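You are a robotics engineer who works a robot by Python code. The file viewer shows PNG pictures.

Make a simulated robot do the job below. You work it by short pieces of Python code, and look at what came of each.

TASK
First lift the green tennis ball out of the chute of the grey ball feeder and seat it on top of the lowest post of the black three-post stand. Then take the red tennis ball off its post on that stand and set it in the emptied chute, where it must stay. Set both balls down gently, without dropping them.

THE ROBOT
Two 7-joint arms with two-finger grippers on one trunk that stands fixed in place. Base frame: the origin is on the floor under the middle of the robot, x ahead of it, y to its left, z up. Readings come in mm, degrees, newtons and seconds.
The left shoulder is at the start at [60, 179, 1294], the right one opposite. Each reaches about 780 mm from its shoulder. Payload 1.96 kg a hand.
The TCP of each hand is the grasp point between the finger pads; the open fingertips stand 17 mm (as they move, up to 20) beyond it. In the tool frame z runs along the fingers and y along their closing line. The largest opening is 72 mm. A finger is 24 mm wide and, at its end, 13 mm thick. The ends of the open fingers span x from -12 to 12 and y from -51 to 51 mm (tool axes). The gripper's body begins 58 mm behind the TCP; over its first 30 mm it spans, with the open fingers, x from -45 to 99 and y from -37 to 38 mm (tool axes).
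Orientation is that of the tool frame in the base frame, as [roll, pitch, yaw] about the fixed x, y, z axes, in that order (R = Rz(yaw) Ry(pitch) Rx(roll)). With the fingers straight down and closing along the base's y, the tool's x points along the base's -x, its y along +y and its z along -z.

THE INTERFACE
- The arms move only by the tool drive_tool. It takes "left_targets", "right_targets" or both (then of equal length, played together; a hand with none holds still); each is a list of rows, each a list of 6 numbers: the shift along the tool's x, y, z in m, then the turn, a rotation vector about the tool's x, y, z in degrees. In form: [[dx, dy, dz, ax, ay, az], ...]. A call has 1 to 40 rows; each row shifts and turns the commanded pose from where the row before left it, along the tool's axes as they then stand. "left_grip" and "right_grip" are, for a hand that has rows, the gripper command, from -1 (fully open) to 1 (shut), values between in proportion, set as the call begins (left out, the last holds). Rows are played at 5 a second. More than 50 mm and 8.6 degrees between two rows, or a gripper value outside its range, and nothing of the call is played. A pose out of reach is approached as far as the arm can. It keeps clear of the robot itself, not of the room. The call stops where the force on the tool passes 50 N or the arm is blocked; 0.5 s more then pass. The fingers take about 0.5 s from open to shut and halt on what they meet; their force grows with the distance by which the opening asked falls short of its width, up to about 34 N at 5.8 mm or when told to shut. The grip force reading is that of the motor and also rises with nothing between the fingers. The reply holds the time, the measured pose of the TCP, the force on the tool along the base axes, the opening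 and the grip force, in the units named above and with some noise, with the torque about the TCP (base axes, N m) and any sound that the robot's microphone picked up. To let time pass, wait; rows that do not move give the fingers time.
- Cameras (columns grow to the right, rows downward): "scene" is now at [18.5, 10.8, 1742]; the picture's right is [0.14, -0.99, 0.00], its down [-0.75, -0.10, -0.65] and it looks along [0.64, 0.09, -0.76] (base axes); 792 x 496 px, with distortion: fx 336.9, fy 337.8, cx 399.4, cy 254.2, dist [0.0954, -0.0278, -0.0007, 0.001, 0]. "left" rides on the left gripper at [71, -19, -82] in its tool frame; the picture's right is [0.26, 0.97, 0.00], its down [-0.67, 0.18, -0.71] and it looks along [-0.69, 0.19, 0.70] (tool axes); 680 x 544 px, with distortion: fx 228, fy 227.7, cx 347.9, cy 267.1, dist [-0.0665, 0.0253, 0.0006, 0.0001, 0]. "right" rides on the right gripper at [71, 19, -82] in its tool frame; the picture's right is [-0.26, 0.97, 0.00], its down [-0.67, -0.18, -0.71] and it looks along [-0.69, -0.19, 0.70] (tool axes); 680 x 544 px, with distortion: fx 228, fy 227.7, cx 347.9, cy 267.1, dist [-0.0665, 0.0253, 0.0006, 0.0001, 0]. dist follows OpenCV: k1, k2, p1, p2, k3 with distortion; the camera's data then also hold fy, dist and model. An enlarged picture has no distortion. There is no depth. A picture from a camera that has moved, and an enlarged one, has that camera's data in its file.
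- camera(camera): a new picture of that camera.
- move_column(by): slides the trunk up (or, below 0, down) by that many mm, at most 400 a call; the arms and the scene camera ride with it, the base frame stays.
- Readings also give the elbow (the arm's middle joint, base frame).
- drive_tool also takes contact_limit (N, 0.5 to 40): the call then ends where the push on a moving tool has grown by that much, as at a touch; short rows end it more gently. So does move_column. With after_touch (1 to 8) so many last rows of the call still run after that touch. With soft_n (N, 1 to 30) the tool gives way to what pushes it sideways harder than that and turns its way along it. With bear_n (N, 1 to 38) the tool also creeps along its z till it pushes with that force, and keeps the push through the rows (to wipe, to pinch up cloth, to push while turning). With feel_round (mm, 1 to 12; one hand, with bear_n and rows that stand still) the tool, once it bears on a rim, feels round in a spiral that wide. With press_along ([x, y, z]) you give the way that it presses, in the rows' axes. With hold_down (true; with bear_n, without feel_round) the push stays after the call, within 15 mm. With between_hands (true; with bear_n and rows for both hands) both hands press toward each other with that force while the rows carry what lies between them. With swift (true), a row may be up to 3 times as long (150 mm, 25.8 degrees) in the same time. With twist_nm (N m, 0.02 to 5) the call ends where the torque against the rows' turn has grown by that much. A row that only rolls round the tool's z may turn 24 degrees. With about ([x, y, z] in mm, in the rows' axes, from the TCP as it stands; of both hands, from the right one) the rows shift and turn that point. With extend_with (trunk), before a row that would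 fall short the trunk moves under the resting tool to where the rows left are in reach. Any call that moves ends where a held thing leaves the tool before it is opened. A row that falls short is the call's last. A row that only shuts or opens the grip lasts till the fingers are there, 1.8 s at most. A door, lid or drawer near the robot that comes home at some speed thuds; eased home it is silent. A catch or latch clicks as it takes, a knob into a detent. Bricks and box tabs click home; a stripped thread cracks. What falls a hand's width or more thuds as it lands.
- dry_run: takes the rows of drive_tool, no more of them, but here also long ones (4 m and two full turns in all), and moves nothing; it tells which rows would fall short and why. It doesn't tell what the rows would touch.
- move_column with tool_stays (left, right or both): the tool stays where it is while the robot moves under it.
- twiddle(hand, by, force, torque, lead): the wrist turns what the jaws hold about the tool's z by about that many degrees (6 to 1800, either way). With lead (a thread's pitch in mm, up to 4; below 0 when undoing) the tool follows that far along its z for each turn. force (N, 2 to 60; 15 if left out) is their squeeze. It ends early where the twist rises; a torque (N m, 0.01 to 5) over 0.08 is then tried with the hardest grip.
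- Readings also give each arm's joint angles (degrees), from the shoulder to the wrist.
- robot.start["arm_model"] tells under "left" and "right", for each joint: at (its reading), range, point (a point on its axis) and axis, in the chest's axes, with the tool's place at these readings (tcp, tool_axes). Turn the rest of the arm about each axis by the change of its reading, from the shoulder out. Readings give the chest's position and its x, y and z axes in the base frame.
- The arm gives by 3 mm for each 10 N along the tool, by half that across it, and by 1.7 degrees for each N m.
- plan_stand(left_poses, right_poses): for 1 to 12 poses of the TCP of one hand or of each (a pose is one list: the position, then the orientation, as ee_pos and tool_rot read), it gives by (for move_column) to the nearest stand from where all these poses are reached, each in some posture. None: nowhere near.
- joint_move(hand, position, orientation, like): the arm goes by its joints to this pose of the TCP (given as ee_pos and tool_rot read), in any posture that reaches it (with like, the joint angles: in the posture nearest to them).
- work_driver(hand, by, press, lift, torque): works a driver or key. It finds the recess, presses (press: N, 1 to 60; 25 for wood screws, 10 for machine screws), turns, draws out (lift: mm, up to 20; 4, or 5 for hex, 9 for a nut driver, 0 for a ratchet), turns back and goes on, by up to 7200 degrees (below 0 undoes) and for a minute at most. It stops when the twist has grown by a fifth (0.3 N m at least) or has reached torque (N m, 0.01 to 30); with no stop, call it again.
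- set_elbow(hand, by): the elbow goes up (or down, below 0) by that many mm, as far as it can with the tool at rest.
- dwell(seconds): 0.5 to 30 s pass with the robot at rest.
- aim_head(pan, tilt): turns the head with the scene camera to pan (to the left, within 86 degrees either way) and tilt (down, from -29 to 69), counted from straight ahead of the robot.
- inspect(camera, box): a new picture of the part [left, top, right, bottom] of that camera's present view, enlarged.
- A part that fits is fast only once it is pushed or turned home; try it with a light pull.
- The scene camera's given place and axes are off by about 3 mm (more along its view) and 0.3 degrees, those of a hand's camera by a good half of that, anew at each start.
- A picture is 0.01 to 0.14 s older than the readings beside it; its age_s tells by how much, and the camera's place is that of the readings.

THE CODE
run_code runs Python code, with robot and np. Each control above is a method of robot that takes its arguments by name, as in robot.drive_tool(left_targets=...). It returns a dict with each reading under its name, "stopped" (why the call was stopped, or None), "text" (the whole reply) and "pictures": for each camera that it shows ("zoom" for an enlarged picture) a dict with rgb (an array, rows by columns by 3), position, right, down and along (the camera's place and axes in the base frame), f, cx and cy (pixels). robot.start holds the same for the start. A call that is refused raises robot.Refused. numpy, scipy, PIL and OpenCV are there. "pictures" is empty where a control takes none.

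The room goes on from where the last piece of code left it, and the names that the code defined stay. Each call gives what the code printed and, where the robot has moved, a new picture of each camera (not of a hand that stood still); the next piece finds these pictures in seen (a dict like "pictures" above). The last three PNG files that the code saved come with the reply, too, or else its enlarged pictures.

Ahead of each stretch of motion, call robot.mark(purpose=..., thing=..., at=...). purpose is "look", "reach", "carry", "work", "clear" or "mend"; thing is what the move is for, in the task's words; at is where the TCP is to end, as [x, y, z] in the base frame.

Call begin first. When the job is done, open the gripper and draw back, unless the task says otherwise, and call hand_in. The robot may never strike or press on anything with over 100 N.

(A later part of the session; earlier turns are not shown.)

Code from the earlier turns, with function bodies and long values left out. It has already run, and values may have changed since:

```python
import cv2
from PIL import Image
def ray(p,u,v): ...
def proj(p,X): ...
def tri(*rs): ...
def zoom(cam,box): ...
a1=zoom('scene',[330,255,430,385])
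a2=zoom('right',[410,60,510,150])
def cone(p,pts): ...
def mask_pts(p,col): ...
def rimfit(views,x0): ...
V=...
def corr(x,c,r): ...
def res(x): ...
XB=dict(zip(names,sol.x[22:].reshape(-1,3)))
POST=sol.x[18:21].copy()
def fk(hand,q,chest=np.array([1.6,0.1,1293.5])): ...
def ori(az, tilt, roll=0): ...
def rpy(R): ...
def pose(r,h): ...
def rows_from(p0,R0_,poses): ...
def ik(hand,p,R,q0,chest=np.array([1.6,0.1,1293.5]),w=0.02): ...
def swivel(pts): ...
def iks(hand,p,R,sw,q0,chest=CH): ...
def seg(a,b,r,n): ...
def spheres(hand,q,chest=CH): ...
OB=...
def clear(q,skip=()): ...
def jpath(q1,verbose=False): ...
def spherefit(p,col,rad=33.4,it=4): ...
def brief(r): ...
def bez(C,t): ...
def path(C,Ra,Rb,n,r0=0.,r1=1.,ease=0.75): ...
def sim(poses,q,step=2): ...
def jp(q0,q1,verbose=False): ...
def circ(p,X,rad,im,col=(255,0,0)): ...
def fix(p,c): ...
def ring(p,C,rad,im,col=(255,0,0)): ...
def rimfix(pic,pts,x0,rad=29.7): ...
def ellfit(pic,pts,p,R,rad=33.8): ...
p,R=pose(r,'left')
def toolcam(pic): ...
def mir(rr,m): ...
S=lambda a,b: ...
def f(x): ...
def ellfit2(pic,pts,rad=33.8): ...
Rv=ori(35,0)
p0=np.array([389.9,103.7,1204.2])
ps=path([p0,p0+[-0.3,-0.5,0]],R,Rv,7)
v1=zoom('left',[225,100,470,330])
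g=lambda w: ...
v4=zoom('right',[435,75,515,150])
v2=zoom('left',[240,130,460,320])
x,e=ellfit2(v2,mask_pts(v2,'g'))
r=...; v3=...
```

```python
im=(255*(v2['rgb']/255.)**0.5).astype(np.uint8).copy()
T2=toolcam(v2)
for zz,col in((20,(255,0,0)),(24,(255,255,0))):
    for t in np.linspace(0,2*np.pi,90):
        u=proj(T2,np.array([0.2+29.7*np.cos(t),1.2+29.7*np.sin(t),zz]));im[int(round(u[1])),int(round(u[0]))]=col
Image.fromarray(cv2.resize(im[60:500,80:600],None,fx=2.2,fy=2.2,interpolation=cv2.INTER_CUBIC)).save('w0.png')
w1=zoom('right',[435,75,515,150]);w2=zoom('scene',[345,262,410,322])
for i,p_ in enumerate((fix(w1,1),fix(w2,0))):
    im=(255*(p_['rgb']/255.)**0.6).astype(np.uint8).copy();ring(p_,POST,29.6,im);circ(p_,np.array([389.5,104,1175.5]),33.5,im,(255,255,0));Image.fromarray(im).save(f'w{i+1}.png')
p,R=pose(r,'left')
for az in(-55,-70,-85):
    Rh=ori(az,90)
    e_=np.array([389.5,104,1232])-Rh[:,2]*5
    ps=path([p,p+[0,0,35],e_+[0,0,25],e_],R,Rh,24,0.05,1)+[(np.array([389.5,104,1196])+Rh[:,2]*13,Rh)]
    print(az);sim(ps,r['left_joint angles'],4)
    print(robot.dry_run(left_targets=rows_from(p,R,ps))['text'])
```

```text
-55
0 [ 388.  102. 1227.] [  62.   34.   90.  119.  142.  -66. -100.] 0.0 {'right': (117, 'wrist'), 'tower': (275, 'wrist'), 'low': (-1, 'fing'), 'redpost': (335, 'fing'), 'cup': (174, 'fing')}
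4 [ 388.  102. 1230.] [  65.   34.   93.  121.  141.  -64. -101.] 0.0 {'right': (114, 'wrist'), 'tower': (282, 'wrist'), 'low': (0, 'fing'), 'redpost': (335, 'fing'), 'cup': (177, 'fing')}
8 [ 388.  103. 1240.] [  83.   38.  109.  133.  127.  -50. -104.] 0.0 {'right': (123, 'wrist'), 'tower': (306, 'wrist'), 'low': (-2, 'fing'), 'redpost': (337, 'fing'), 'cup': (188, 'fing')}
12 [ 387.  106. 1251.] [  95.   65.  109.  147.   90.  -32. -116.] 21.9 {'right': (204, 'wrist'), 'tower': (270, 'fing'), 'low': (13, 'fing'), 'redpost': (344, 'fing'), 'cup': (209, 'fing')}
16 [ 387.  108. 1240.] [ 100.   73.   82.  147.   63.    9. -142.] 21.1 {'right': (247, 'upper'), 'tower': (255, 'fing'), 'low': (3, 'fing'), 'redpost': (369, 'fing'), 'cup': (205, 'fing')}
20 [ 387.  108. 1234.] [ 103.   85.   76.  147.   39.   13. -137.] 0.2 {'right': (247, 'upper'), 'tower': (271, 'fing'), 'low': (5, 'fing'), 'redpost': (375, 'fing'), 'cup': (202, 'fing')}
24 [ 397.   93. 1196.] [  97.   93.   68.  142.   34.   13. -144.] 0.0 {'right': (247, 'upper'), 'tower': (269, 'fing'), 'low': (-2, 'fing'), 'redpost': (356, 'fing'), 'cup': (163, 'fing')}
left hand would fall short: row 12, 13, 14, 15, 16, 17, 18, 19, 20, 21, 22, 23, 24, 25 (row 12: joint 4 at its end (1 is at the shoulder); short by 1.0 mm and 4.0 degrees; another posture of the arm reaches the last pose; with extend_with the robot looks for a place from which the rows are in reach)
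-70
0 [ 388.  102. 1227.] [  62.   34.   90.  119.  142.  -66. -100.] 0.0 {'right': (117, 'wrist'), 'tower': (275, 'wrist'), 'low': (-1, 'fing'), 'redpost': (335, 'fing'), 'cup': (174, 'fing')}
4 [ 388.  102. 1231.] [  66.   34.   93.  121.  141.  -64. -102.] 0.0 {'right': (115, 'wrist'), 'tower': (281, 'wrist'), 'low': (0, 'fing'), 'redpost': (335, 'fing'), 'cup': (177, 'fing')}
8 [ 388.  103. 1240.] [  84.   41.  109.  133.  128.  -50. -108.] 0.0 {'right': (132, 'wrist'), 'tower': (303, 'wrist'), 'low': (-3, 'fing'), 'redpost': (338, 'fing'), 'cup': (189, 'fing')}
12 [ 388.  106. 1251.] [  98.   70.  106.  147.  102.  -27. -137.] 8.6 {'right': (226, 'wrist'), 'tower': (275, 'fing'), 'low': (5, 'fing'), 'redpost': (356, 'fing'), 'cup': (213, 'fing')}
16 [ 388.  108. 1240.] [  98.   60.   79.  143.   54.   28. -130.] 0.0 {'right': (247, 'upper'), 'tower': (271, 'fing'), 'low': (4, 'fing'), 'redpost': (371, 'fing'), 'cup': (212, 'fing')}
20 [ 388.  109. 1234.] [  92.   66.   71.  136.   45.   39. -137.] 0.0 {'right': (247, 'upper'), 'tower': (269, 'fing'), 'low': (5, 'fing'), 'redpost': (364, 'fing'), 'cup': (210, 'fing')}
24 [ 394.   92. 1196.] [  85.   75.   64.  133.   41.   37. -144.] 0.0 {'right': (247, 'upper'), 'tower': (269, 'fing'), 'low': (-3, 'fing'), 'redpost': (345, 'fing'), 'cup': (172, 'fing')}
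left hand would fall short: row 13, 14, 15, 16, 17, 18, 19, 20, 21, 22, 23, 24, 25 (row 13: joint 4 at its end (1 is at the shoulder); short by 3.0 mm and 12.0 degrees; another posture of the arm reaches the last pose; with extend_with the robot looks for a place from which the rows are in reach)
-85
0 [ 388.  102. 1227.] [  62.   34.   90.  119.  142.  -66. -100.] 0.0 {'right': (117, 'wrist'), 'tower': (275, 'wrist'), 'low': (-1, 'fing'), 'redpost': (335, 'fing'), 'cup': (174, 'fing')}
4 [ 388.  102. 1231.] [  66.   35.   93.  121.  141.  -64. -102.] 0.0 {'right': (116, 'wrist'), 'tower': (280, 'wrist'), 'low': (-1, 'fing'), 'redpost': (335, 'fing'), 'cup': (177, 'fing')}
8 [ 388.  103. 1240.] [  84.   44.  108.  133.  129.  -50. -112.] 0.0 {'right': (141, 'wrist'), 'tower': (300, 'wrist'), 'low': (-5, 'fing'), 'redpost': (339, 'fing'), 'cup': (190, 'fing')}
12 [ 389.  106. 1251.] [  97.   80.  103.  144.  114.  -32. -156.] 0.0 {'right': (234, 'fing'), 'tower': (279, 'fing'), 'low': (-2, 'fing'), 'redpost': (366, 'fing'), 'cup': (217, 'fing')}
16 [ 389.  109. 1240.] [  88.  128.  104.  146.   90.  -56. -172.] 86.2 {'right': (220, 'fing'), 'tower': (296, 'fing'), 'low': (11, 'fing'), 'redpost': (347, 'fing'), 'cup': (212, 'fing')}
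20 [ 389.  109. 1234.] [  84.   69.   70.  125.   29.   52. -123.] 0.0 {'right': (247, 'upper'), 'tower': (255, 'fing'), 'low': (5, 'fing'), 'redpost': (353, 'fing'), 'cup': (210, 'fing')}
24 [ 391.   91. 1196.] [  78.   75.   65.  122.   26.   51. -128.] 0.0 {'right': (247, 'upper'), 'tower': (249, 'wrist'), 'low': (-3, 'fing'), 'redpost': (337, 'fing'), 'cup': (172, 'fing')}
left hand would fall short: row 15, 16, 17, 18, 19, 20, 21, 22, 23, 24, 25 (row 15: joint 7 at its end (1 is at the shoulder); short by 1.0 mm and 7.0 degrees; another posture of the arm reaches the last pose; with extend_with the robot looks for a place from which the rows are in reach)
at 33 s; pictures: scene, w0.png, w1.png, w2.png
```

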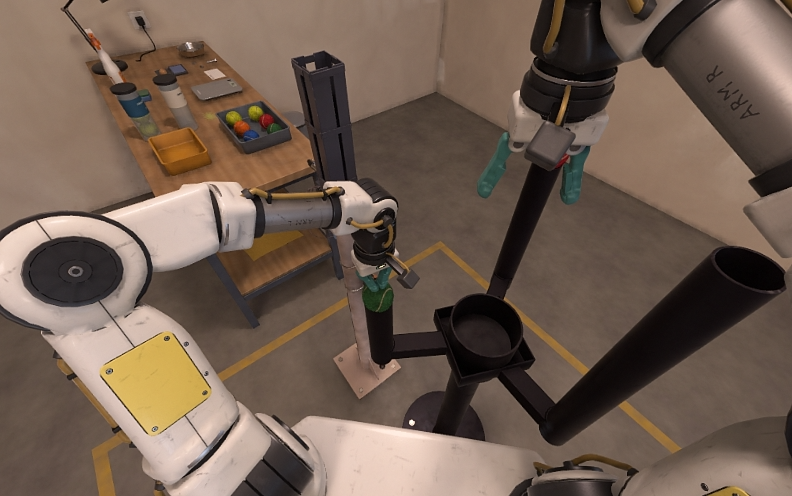

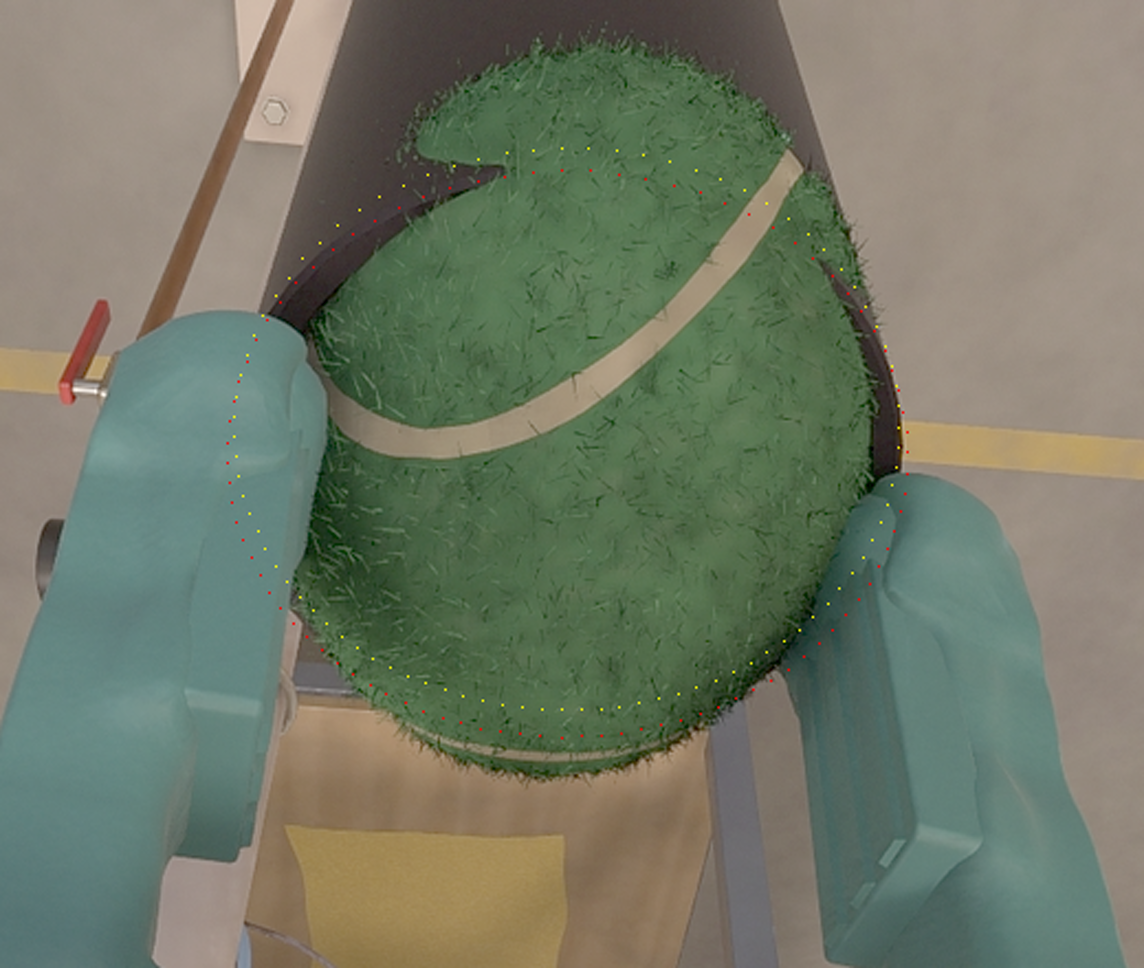

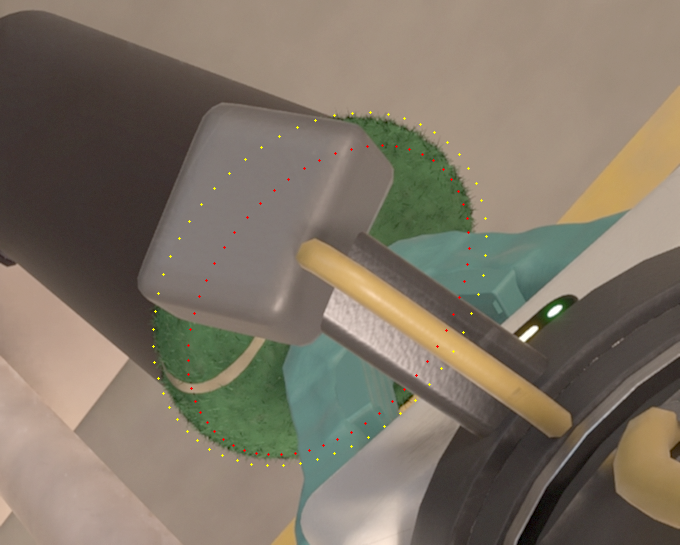

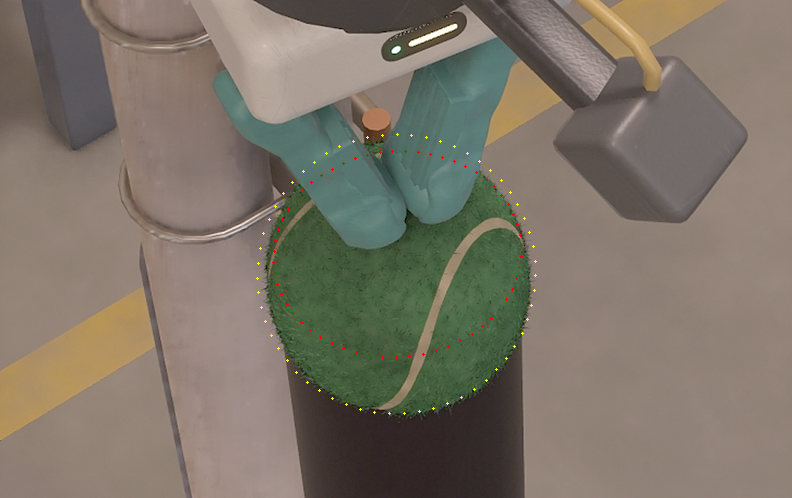

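```python
AX=np.array([389.3,103.5,0]);ZR=1186.0
OB['low']=np.array(seg([389.5,104,1000],[389.5,104,1165],30,16)+[[389.5,104,1175,33.5]])
OB['tray']=np.array(seg([630,176,1100],[726,271,1100],52,5))
q0=np.array(r['left_joint angles'])
for lift in(20,40):
  qs,e=ik('left',p+[0,0,lift],R,q0)
  for az in(-60,-70):
    Rh=ori(az,95);fin=AX+[0,0,ZR+10.5]+Rh[:,2]*[1,1,0]*12
    for sw in(50,70,90):
        pre=fin+[0,0,32]-Rh[:,2]*15
        q1,e=iks('left',pre,Rh,sw,np.array([88,70,68,135,42,38,-140.]))
        q2,e2=ik('left',fin,Rh,q1);q3,e3=ik('left',fin+[0,0,30]-Rh[:,2]*22,Rh,q2)
        print(lift,az,sw,q1.round(),round(e,1),jp(qs,q1),q2.round(),round(e2,1),q3.round(),round(e3,1))
```

```text
20 -60 50 [  84.   57.   60.  141.   74.   50. -167.] 0.0 (232, 19, (107, 'wrist'), (-8, 'fing'), (317, 'fing')) [  81.   68.   57.  138.   71.   44. -172.] 0.0 [  88.   60.   61.  141.   69.   48. -165.] 0.0
20 -60 70 [  94.   75.   67.  141.   56.   34. -156.] 0.0 (248, 19, (107, 'wrist'), (-10, 'fing'), (330, 'fing')) [  89.   81.   63.  138.   55.   31. -161.] 0.0 [  95.   74.   67.  141.   54.   35. -155.] 0.0
20 -60 90 [ 101.   93.   72.  141.   20.   23. -127.] 0.0 (287, 19, (107, 'wrist'), (-2, 'fing'), (334, 'fing')) [  97.   98.   67.  138.   17.   21. -131.] 0.0 [ 102.   93.   71.  141.   19.   24. -127.] 0.0
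20 -70 50 [  81.   59.   59.  134.   60.   54. -154.] 0.0 (264, 19, (107, 'wrist'), (-4, 'cam'), (308, 'fing')) [  76.   65.   55.  131.   59.   51. -159.] 0.0 [  82.   59.   59.  133.   58.   55. -154.] 0.0
20 -70 70 [  90.   76.   68.  134.   39.   41. -139.] 0.0 (278, 19, (107, 'wrist'), (5, 'cam'), (321, 'fing')) [  86.   81.   64.  131.   37.   38. -143.] 0.0 [  91.   76.   68.  133.   38.   42. -139.] 0.0
20 -70 90 [  97.   94.   74.  134.    8.   34. -113.] 0.0 (307, 19, (107, 'wrist'), (10, 'cam'), (328, 'fing')) [  93.   98.   70.  131.    5.   32. -117.] 0.0 [  98.   94.   74.  133.    7.   35. -113.] 0.0
40 -60 50 [  84.   57.   60.  141.   74.   50. -167.] 0.0 (250, 39, (99, 'wrist'), (-7, 'fing'), (318, 'fing')) [  81.   68.   57.  138.   71.   44. -172.] 0.0 [  88.   60.   61.  141.   69.   48. -165.] 0.0
40 -60 70 [  94.   75.   67.  141.   56.   34. -156.] 0.0 (269, 39, (99, 'wrist'), (-8, 'fing'), (331, 'fing')) [  89.   81.   63.  138.   55.   31. -161.] 0.0 [  95.   74.   67.  141.   54.   35. -155.] 0.0
40 -60 90 [ 101.   93.   72.  141.   20.   23. -127.] 0.0 (311, 39, (99, 'wrist'), (0, 'fing'), (335, 'fing')) [  97.   98.   67.  138.   17.   21. -131.] 0.0 [ 102.   93.   71.  141.   19.   24. -127.] 0.0
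40 -70 50 [  81.   59.   59.  134.   60.   54. -154.] 0.0 (281, 39, (99, 'wrist'), (3, 'fing'), (310, 'fing')) [  76.   65.   55.  131.   59.   51. -159.] 0.0 [  82.   59.   59.  133.   58.   55. -154.] 0.0
40 -70 70 [  90.   76.   68.  134.   39.   41. -139.] 0.0 (298, 39, (99, 'wrist'), (7, 'fing'), (324, 'fing')) [  86.   81.   64.  131.   37.   38. -143.] 0.0 [  91.   76.   68.  133.   38.   42. -139.] 0.0
40 -70 90 [  97.   94.   74.  134.    8.   34. -113.] 0.0 (328, 39, (99, 'wrist'), (15, 'fing'), (330, 'fing')) [  93.   98.   70.  131.    5.   32. -117.] 0.0 [  98.   94.   74.  133.    7.   35. -113.] 0.0
at 33 s; pictures: none, as the robot has not moved
```

```python
sm=lambda v:(lambda u:u*u*(3-2*u)*.5+.5*u)(np.clip(v,0,1))
def turnpath(az,ya,tb,bul,n=28,tl=95):
    Rh=ori(az,tl);fin=AX+[0,0,ZR+10.5]+Rh[:,2]*[1,1,0]*12
    end=fin+[0,0,14];out=[]
    for i in range(1,n+1):
        u=i/n
        P=bez([p,p+[0,0,45],p+[bul,-bul*.6,15],end+[bul*.5,-bul*.3,45],end],u)
        out.append((P,ori(35+(az-35)*sm((u-.04)/(ya-.04)),tl*sm((u-tb)/(.93-tb)))))
    return out,fin,Rh
for az in(-65,-75):
    for ya,tb,bul in((.93,.04,60),(.7,.1,40),(.55,.25,0),(.8,.04,90)):
        ps,fin,Rh=turnpath(az,ya,tb,bul)
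        rows=rows_from(p,R,ps+[(fin,Rh),(fin+[0,0,30]-Rh[:,2]*22,Rh)])
        q=q0.copy();em=0;cm=(99,'');dq=0
        for a,b in ps:
            qn,e=ik('left',a,b,q);dq=max(dq,np.abs(qn-q).max());q=qn;em=max(em,e);cm=min(cm,clear(q)['low'])
        print(az,ya,tb,bul,q.round(),round(em,1),round(dq),cm,round(np.linalg.norm(np.array(rows)[:,3:],axis=1).max(),1),robot.dry_run(left_targets=rows)['text'][:230])
```

```text
-65 0.93 0.04 60 [  98.  102.   72.  136.   -2.   26. -110.] 11.5 13 (0, 'cam') 6.9 left hand would fall short: row 16, 17, 18, 19, 20, 21, 22, 23, 24, 25, 26, 27, 28, 29 (row 16: joint 4 at its end (1 is at the shoulder); short by 2.0 mm and 6.0 degrees; another posture of the arm reaches the last pose; with ext
-65 0.7 0.1 40 [  86.   75.   64.  136.   53.   38. -155.] 31.3 51 (5, 'wrist') 8.3 left hand would fall short: row 17, 18, 19, 20, 24, 25, 26, 27, 28, 30 (row 17: joint 7 at its end (1 is at the shoulder); short by 1.0 mm and 6.0 degrees; another posture of the arm reaches the last pose; with extend_with the rob
-65 0.55 0.25 0 [  88.   77.   65.  136.   50.   36. -152.] 53.4 66 (5, 'wrist') 9.6 left hand would fall short: row 15, 16, 17, 18, 19, 20, 21, 22, 23, 24, 25, 26, 27, 28, 29, 30 (row 15: joint 7 at its end (1 is at the shoulder); short by 1.0 mm and 9.0 degrees; another posture of the arm reaches the last pose; 
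-65 0.8 0.04 90 [  91.   84.   67.  136.   38.   31. -143.] 0.0 10 (-11, 'cam') 7.5 every row is in reach
-75 0.93 0.04 60 [  88.   86.   69.  129.   23.   40. -127.] 3.0 12 (1, 'cam') 7.3 left hand would fall short: row 16, 17 (row 16: joint 4 at its end (1 is at the shoulder); short by 2.0 mm and 6.0 degrees; another posture of the arm reaches the last pose; with extend_with the robot looks for a place from which 
-75 0.7 0.1 40 [  78.   67.   60.  129.   50.   51. -148.] 62.0 48 (5, 'wrist') 8.9 left hand would fall short: row 16, 17, 18, 19, 20, 21, 22, 23, 24, 25, 26, 27, 28, 29, 30 (row 16: joint 7 at its end (1 is at the shoulder); short by 2.0 mm and 8.0 degrees; another posture of the arm reaches the last pose; with
-75 0.55 0.25 0 [  85.   79.   66.  129.   33.   43. -136.] 80.8 121 (5, 'wrist') 10.3 left hand would fall short: row 14, 15, 16, 17, 18, 19, 20, 21, 22, 23, 24, 25, 26, 27, 28, 29, 30 (row 14: joint 7 at its end (1 is at the shoulder); short by 1.0 mm and 11.0 degrees; another posture of the arm reaches the last p
-75 0.8 0.04 90 [  79.   68.   61.  129.   48.   50. -147.] 18.8 41 (-7, 'cam') 8.0 left hand would fall short: row 18, 19, 20, 21, 22, 23, 28, 30 (row 18: joint 7 at its end (1 is at the shoulder); short by 2.0 mm and 7.0 degrees; another posture of the arm reaches the last pose; with extend_with the robot looks
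at 33 s; pictures: scene
```

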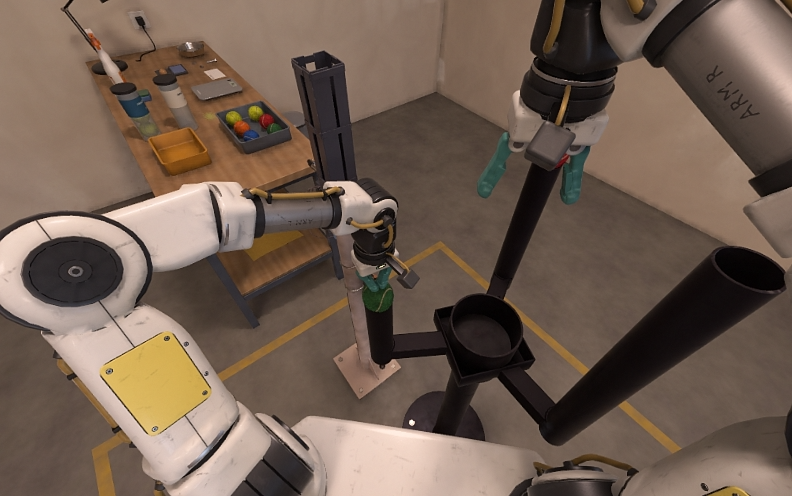

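```python
def turnpath(az,ya,te,bul,by,bz,n=28,tl=95):
    Rh=ori(az,tl);fin=AX+[0,0,ZR+10.5]+Rh[:,2]*[1,1,0]*12
    end=fin+[0,0,12]-Rh[:,2]*6;out=[]
    for i in range(1,n+1):
        u=i/n;b=np.sin(np.pi*np.clip((u-.1)/.8,0,1))**2
        P=bez([p,p+[0,0,50],p+[0,0,10],end+[0,0,40]-Rh[:,2]*15,end],u)+b*np.array([bul,by,bz])
        out.append((P,ori(35+(az-35)*sm((u-.04)/(ya-.04)),tl*sm((u-.04)/(te-.04)))))
    return out,fin,Rh
for az in(-65,-70):
    for a_ in((.95,.95,45,0,0),(.95,.95,55,10,0),(.9,.95,45,0,0),(.85,.95,40,0,0),(.9,.97,35,0,0)):
        ps,fin,Rh=turnpath(az,*a_)
        rows=rows_from(p,R,ps+[(fin,Rh),(fin+[0,0,30]-Rh[:,2]*22,Rh)])
        q=q0.copy();em=0;cm=(99,'');dq=0;j4=0
        for a,b in ps:
            qn,e=ik('left',a,b,q);dq=max(dq,np.abs(qn-q).max());q=qn;em=max(em,e);cm=min(cm,clear(q)['low']);j4=max(j4,q[3])
        print(az,a_,q.round(),round(em,1),round(dq),round(j4),cm,round(np.linalg.norm(np.array(rows)[:,3:],axis=1).max(),1),robot.dry_run(left_targets=rows)['text'][:150])
```

```text
-65 (0.95, 0.95, 45, 0, 0) [  99.  101.   71.  136.   -1.   27. -111.] 12.6 13 147 (8, 'fing') 6.8 left hand would fall short: row 16, 17, 18, 19, 20, 21, 22, 23, 24, 30 (row 16: joint 4 at its end (1 is at the shoulder); short by 3.0 mm and 3.0 deg
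-65 (0.95, 0.95, 55, 10, 0) [  97.   97.   70.  136.   10.   27. -120.] 6.9 13 147 (8, 'fing') 6.8 left hand would fall short: row 17, 18, 19, 20, 21 (row 17: joint 4 at its end (1 is at the shoulder); short by 3.0 mm and 2.0 degrees; another postur
-65 (0.9, 0.95, 45, 0, 0) [  95.   91.   69.  136.   23.   29. -131.] 4.4 12 147 (8, 'fing') 7.0 left hand would fall short: row 17, 18, 19, 20 (row 17: joint 4 at its end (1 is at the shoulder); short by 5.0 mm and 5.0 degrees; another posture of
-65 (0.85, 0.95, 40, 0, 0) [  91.   82.   66.  136.   40.   33. -146.] 0.0 9 147 (8, 'fing') 7.2 every row is in reach
-65 (0.9, 0.97, 35, 0, 0) [  95.   92.   69.  136.   21.   28. -129.] 8.5 11 147 (8, 'fing') 6.9 left hand would fall short: row 16, 17, 18, 19, 20, 21, 22, 27 (row 16: joint 4 at its end (1 is at the shoulder); short by 4.0 mm and 3.0 degrees; an
-70 (0.95, 0.95, 45, 0, 0) [  93.   91.   70.  132.   18.   34. -125.] 5.9 12 147 (8, 'fing') 6.9 left hand would fall short: row 17, 18, 19, 20, 21 (row 17: joint 4 at its end (1 is at the shoulder); short by 6.0 mm and 7.0 degrees; another postur
-70 (0.95, 0.95, 55, 10, 0) [  91.   86.   68.  132.   27.   36. -133.] 0.0 12 147 (8, 'fing') 6.9 every row is in reach
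-70 (0.9, 0.95, 45, 0, 0) [  89.   81.   66.  132.   35.   38. -139.] 0.0 10 146 (8, 'fing') 7.2 every row is in reach
-70 (0.85, 0.95, 40, 0, 0) [  84.   73.   62.  132.   47.   44. -149.] 0.0 11 145 (8, 'fing') 7.4 every row is in reach
-70 (0.9, 0.97, 35, 0, 0) [  88.   79.   65.  132.   38.   40. -142.] 2.0 9 147 (8, 'fing') 7.1 left hand would fall short: row 17, 18 (row 17: joint 4 at its end (1 is at the shoulder); short by 5.0 mm and 7.0 degrees; another posture of the arm
at 33 s; pictures: scene
```

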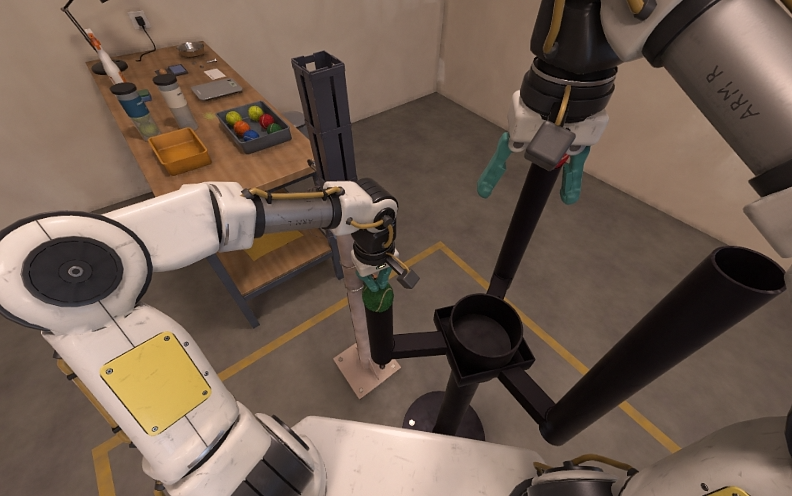

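```python
ps,fin,Rh=turnpath(-70,.88,.95,46,0,6)
rows=rows_from(p,R,ps)
t_=robot.dry_run(left_targets=rows_from(p,R,ps+[(fin,Rh),(fin+[0,0,30]-Rh[:,2]*22,Rh)]))['text'];print(t_)
assert t_.startswith('every')
robot.mark(purpose='mend',thing='green tennis ball',at=[float(x) for x in fin.round(1)])
r=robot.drive_tool(left_targets=rows,left_grip=-1);brief(r);print(ps[-1][0],fin)
pc,Rc=ps[-1]
def look3(tag='w'):
    a=zoom('left',[220,110,480,350]);b=zoom('right',[430,70,530,160]);c=zoom('scene',[340,255,420,330])
    for i,p_ in enumerate((a,fix(b,1),fix(c,0))):
        im=(255*(p_['rgb']/255.)**0.55).astype(np.uint8).copy();Image.fromarray(im).save(f'{tag}{i}.png')
    return a,fix(b,1),fix(c,0)
A,B,C_=look3()
print(ellfit2(A,mask_pts(A,'g')))
```

```text
every row is in reach
t 39.3 stop None p [392.1, 98.2, 1207.4] rot [-0.4, 85.2, -70.5] F [0.3, -0.2, -0.2] open 72.0 ff 0.1 q [87.2, 77.7, 65.4, 132.7, 40.4, 39.9, -143.0] elb [103.6, 443.8, 1337.4] chest [2.4, 1.9, 1292.2]
    left joints allow a turn about the tool's z of : [100.0, -330.0]
[ 391.34431192   97.88329916 1207.97706554] [ 393.38862384   92.26659832 1196.5       ]
(array([-10.2, -14.1,  -5.3,  29.7]), 0.62)
at 39 s; pictures: scene, left, w0.png, w1.png, w2.png
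```

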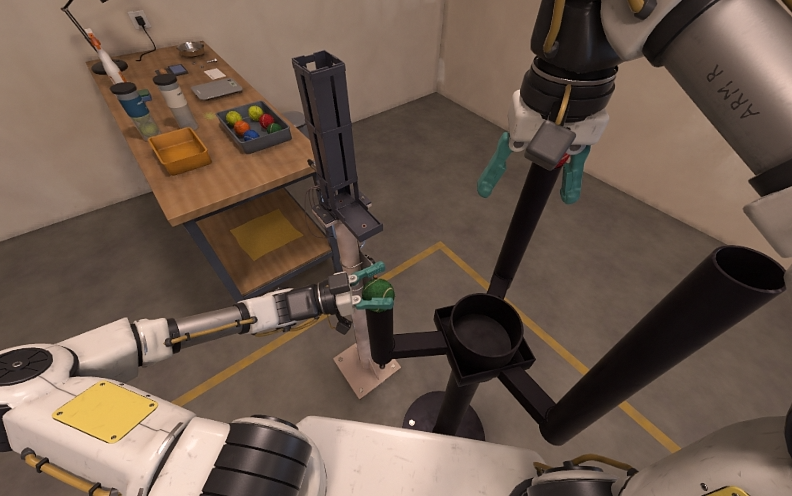

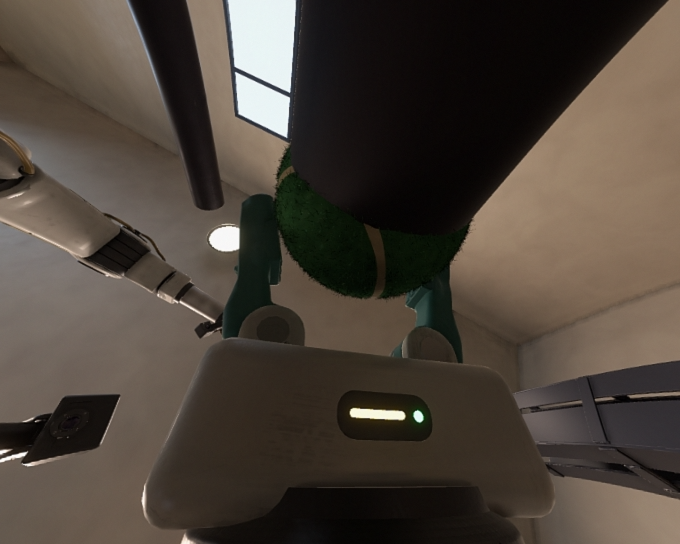

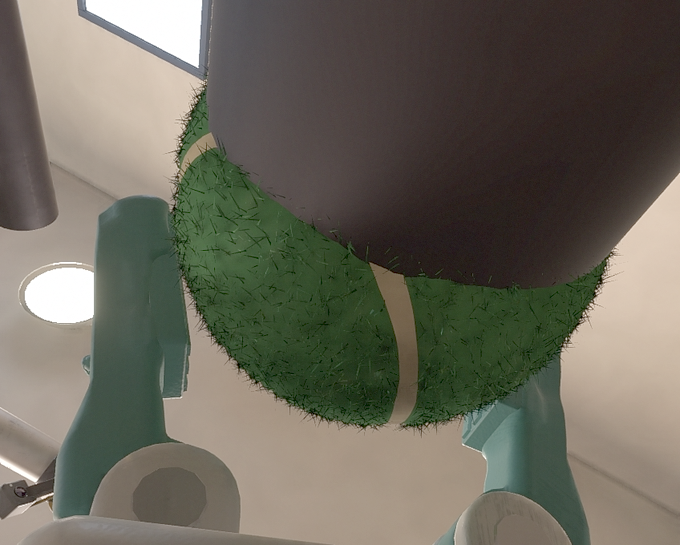

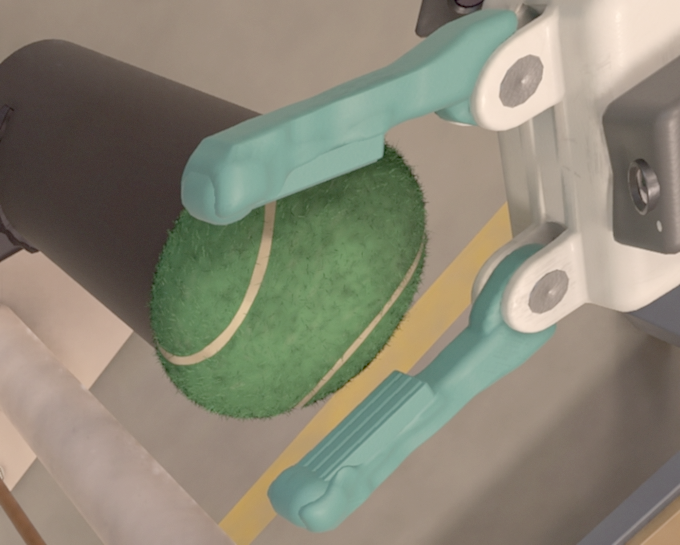

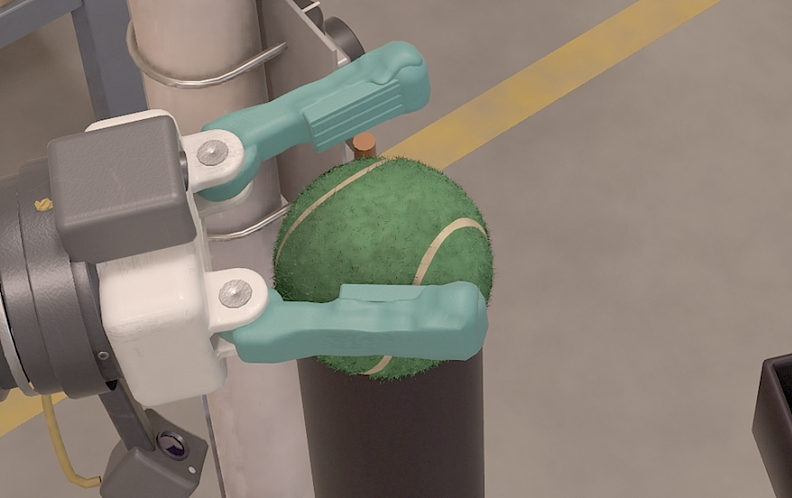

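```python
p,R=pose(r,'left')
TA=toolcam(A)
ry,a,e=cone(TA,[(205,88),(183,135),(174,200),(184,277),(218,345),(275,396),(340,422),(402,426),(460,417),(520,386),(575,327),(607,262)])
print('ball tool',ry[0]+ry[1]*33.5/np.sin(a),e)
for k,(b_,c_) in {'piv-':((521,81),(235,293)),'piv+':((549,291),(213,152)),'pad+ top':((425,383),(310,124)),'pad+ bot':((395,371),(317,151)),'pad- top':((382,157),(341,285))}.items():
    X,e=tri(ray(B,*b_),ray(C_,*c_));print(k,X.round(1),e,(R.T@(X-p)).round(1))
rb=cone(B,[(151,310),(160,255),(182,213),(158,355),(190,400),(250,418),(305,407),(370,365),(412,295),(426,230),(415,178),(390,148)])
rc=cone(C_,[(274,262),(285,215),(320,175),(385,157),(445,175),(480,212),(494,268),(380,378),(430,368),(335,367)])
X,e=tri(rb[0],rc[0]);print('ball',X,e,[np.linalg.norm(X-q_[0][0])*np.sin(q_[1]) for q_ in(rb,rc)],(R.T@(X-p)).round(1))
print('rim in these two cameras',rimfit([(fix(a1,0),V[0][1]),(fix(a2,1),V[1][1])],[390,104,1185,30])[0])
for nm,pic in(('a2',a2),('B',B),('a1',a1),('C',C_)):print(nm,pic['position'],pic['along'])
# same with the start poses of the two resting cameras
def asstart(pic,ref):
    c=dict(pic)
    for k in('position','right','down','along'):c[k]=ref[k]
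    return c
B0,C0=asstart(B,fix(a2,1)),asstart(C_,fix(a1,0))
print('grommet',proj(B0,XB['grom']),proj(B,XB['grom']))
```

```text
ball tool [31.3503719   0.68214766 -7.68131901] [-0.09  0.07 -0.07  0.03  0.16  0.04 -0.1  -0.23  0.07  0.12 -0.04  0.03]
piv- [ 351.2  137.6 1210.8] [0.2, 0.2] [ -7.7 -25.  -50.5]
piv+ [ 398.1  154.4 1211.4] [0.3, 0.3] [ -8.3  24.8 -50.3]
pad+ top [ 412.6  128.3 1210.8] [0.4, 0.4] [ -5.2  29.6 -21. ]
pad+ bot [ 413.2  127.1 1196.5] [0.1, 0.1] [  9.2  29.7 -20.8]
pad- top [ 357.9  108.8 1210.9] [0.3, 0.3] [ -5.2 -28.6 -21.3]
ball [ 389.74865794  103.65981599 1173.58811094] [0.2, 0.2] [np.float64(33.39132528654028), np.float64(33.34326287557217)] [33.2 -0.3 -8.7]
rim in these two cameras [ 389.59455838  103.40048513 1184.82809912   29.52185227]
a2 [ 258.   -67.  1599.7] [ 0.6893 -0.1879 -0.6997]
B [ 258.40695887  -65.42908425 1598.82120891] [ 0.68880879 -0.18721739 -0.7003719 ]
a1 [  18.5   10.8 1742. ] [ 0.6431  0.0881 -0.7607]
C [  17.31610553   14.69950271 1745.75116119] [ 0.64479647  0.08023109 -0.76020365]
grommet [-92.58829807 351.20124017] [-91.07444883 351.83402974]
at 39 s; pictures: none, as the robot has not moved
```

```python
fw=Rc[:,2]*[1,1,0];fw/=np.linalg.norm(fw)
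tg=pc+fw*5.5+[0,0,-10.9]-Rc[:,1]*0.7
ps=[(pc+(tg-pc)*t,Rc) for t in(.3,.6,.8,.92,1)]
r=robot.drive_tool(left_targets=rows_from(pc,Rc,ps),contact_limit=5);brief(r);print(tg)
pc=tg
A,B,C_=look3()
```

```text
t 40.7 stop stopped in row 4 (left hand): the force on the tool changed by as much as was asked; the commanded pose now lies on the row's line, as far along as the tool got p [393.2, 92.4, 1200.8] rot [0.1, 85.1, -70.1] F [-0.6, -1.2, 0.2] open 72.0 ff 0.1 q [86.1, 79.2, 64.4, 132.1, 39.9, 39.0, -144.1] elb [108.0, 444.3, 1329.2] chest [2.3, 1.9, 1292.2]
    left joints allow a turn about the tool's z of : [100.0, -330.0]
    stopped in row 4 (left hand) : the force on the tool changed by as much as was asked; the commanded pose now lies on the row's line, as far along as the tool got
[ 392.56763787   92.47557565 1197.07706554]
at 41 s; pictures: scene, left, w0.png, w1.png, w2.png
```

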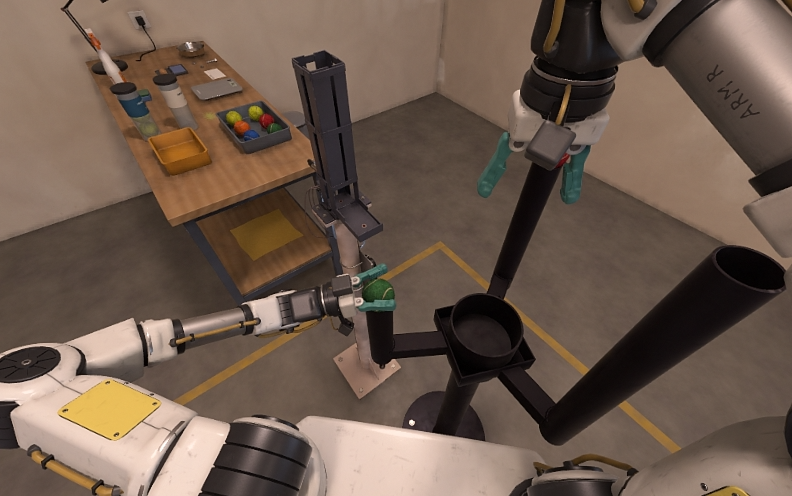

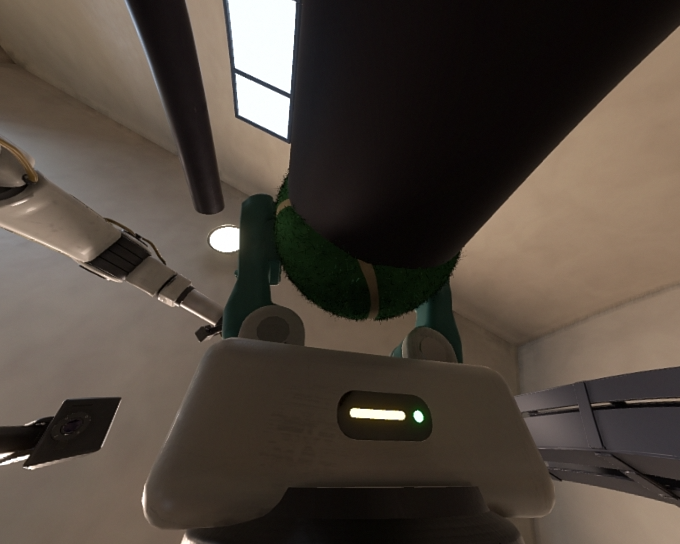

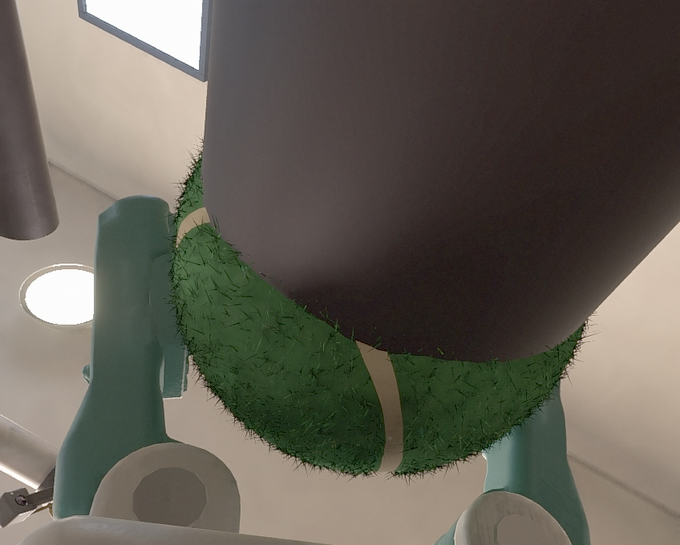

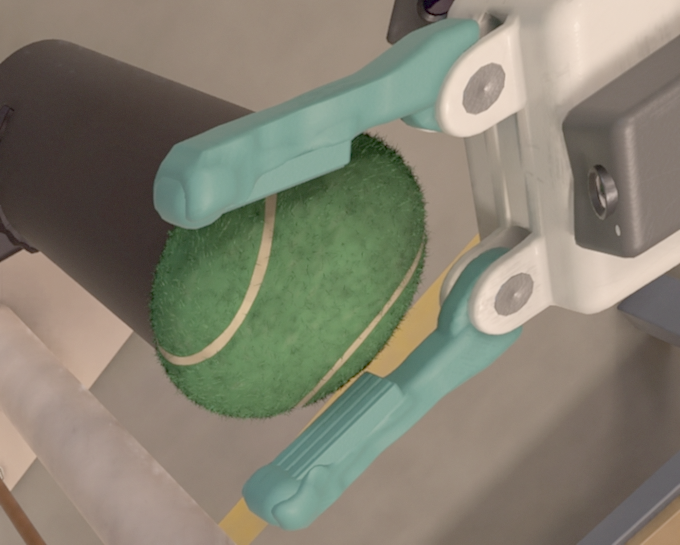

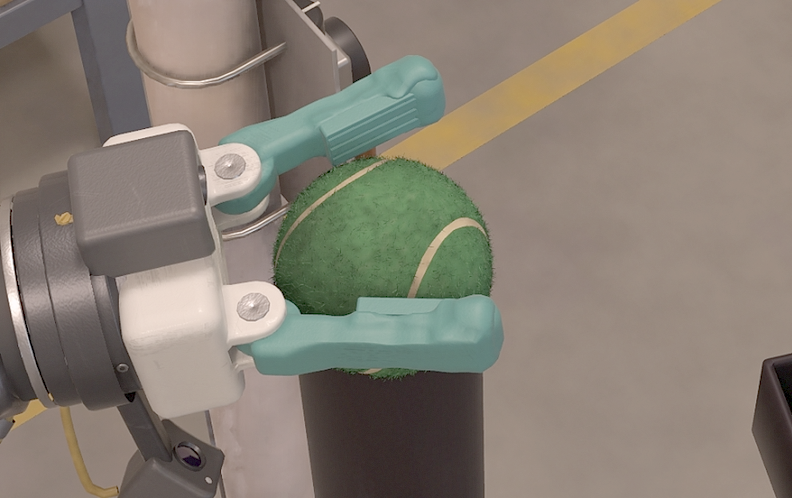

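```python
p,R=pose(r,'left');print(r['left_torque'])
TA=toolcam(A)
ry,a,e=cone(TA,[(200,155),(180,205),(174,270),(183,335),(215,397),(265,442),(325,467),(390,473),(450,460),(510,425),(555,380),(582,335)])
print('ball tool',ry[0]+ry[1]*33.5/np.sin(a),e)
Q={}
for k,(b_,c_) in {'piv-':((484,89),(252,306)),'piv+':((514,294),(230,167)),'pad+ top':((392,384),(326,139)),'pad+ bot':((363,372),(333,165)),'pad- top':((349,166),(358,298))}.items():
    X_,e=tri(ray(B,*b_),ray(C_,*c_));Q[k]=X_;print(k,X_.round(1),e,(R.T@(X_-X)).round(1),np.linalg.norm(X_-X).round(1))
B2=zoom('right',[452,88,500,146]);C2=zoom('scene',[358,262,402,312])
for i,p_ in enumerate((B2,C2)):Image.fromarray((255*(p_['rgb']/255.)**0.55).astype(np.uint8)).save(f'x{i}.png')
```

```text
[0.0, 0.02, -0.02]
ball tool [ 23.2491166    1.38690707 -10.8036691 ] [ 0.04 -0.06 -0.27  0.04  0.24  0.19  0.01 -0.08 -0.16 -0.26 -0.    0.3 ]
piv- [ 352.3  133.7 1203. ] [0.1, 0.1] [-32.8 -25.  -38.2] 56.3
piv+ [ 399.4  150.4 1203.1] [0.3, 0.3] [-32.8  24.9 -38.1] 56.1
pad+ top [ 414.1  124.2 1201.8] [0.2, 0.2] [-29.1  29.9  -8.7] 42.6
pad+ bot [ 414.5  122.8 1187.9] [0.1, 0.1] [-15.   29.8  -8.4] 34.4
pad- top [ 359.6  104.8 1202.5] [0.5, 0.5] [-29.8 -28.   -8.8] 41.8
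at 41 s; pictures: x0.png, x1.png
```

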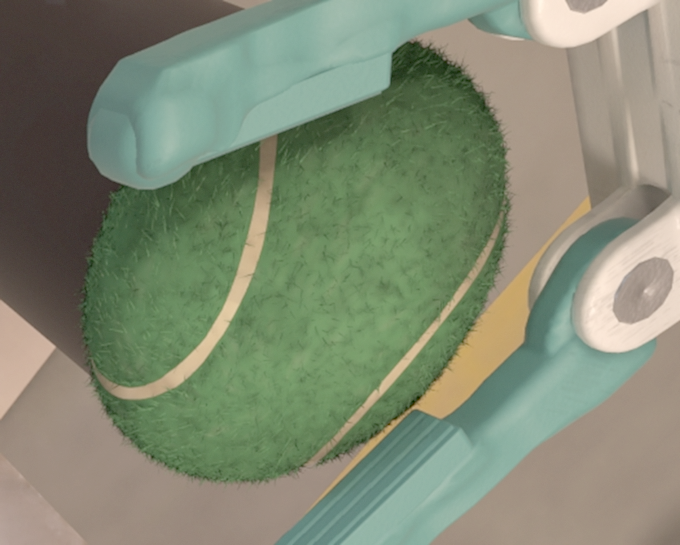

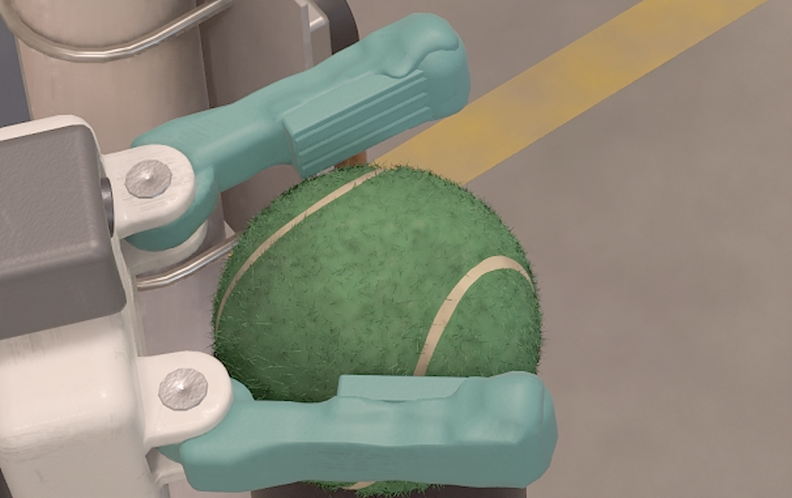

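```python
dn=Rc.T@np.array([0,0,-1.])/1000
mv=lambda v:[*map(float,v),0,0,0]
r=robot.drive_tool(left_targets=[mv(dn*1.2),mv(dn*.6)]+[[0]*6]*4,left_grip=1);brief(r);print(r['left_torque'])
B2=zoom('right',[440,80,515,155])
Image.fromarray((255*(B2['rgb']/255.)**0.55).astype(np.uint8)).save('x0.png')
if 20<r['left_opening']<44:
    r=robot.drive_tool(left_targets=[mv(-dn*d) for d in (2,4,7,8,7,5,3)]);brief(r)
    B3=zoom('right',[440,80,515,155]);A=zoom('left',[220,110,480,350])
    for i,p_ in enumerate((B3,A)):Image.fromarray((255*(p_['rgb']/255.)**0.55).astype(np.uint8)).save(f'x{i+1}.png')
```

```text
t 42.0 stop stopped in row 5 (left hand): the held thing left the tool; the commanded pose is now the measured one p [392.6, 91.9, 1198.5] rot [2.4, 85.0, -67.7] F [-0.3, -2.7, 1.6] open 50.4 ff 1.5 q [85.9, 79.6, 64.1, 131.9, 39.6, 39.1, -144.4] elb [106.8, 443.0, 1327.6] chest [2.1, 1.9, 1292.4]
    left_mean force : [-0.13, -0.99, 0.12]
    right_mean force : [-0.01, 0.06, -0.07]
    left joints allow a turn about the tool's z of : [100.0, -330.0]
    stopped in row 5 (left hand) : the held thing left the tool; the commanded pose is now the measured one
[0.02, -0.02, -0.03]
at 42 s; pictures: scene, left, x0.png
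```

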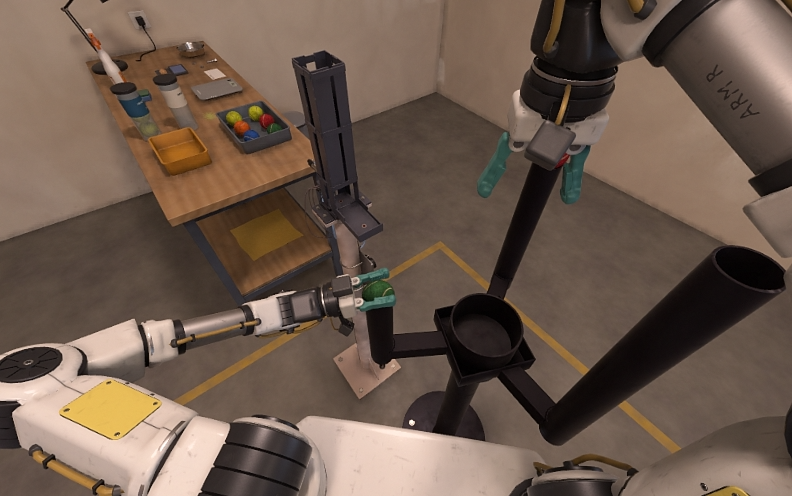

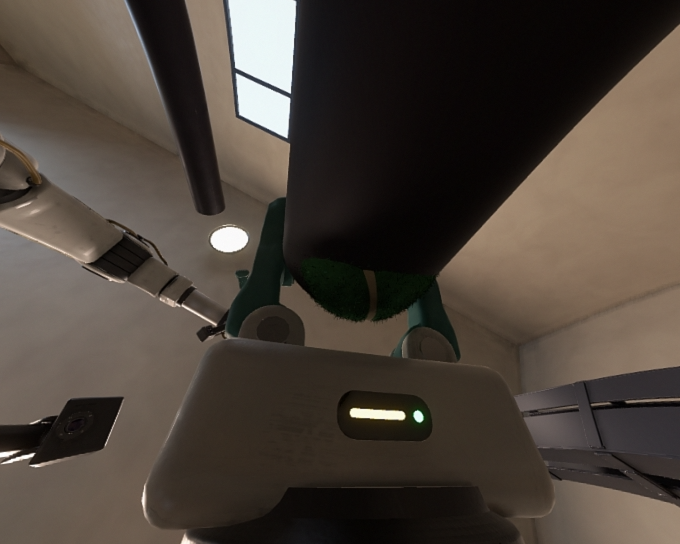

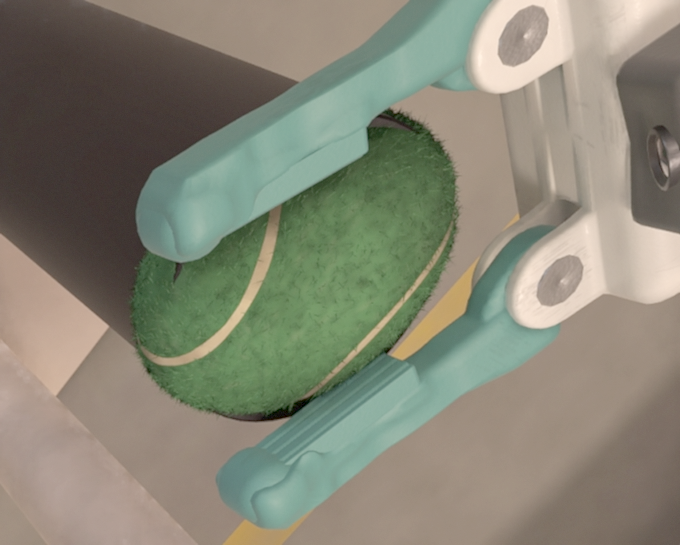

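```python
print(r['text'])
A,B,C_=look3()
```

```text
t: 42.0
left_ee_pos: [392.6, 91.9, 1198.5]
left_tool_rot: [2.4, 85.0, -67.7]
left_wrist_force: [-0.3, -2.7, 1.6]
left_mean force: [-0.13, -0.99, 0.12]
left_torque: [0.02, -0.02, -0.03]
left_opening: 50.4
left_finger_force: 1.5
left_joint angles: [85.9, 79.6, 64.1, 131.9, 39.6, 39.1, -144.4]
left_elbow: [106.8, 443.0, 1327.6]
right_ee_pos: [330.2, -85.4, 1518.0]
right_tool_rot: [-180.0, -0.1, 180.0]
right_wrist_force: [0.5, 0.1, -0.2]
right_mean force: [-0.01, 0.06, -0.07]
right_torque: [0.0, 0.02, 0.0]
right_opening: 72.3
right_finger_force: 0.1
right_joint angles: [-97.7, -17.6, -57.4, 76.3, 164.0, -112.7, -144.8]
right_elbow: [97.6, -237.7, 1556.3]
left joints allow a turn about the tool's z of: [100.0, -330.0]
trunk travel left (down, up): [-838.0, 152.0]
chest position: [2.1, 1.9, 1292.4]
chest axes: [[1.0, 0.0, -0.0009], [0.0, 1.0, -0.0007], [0.0009, 0.0007, 1.0]]
head pan, tilt: [7.8, 49.5]
stopped in row 5 (left hand): the held thing left the tool; the commanded pose is now the measured one
at 42 s; pictures: w0.png, w1.png, w2.png
```

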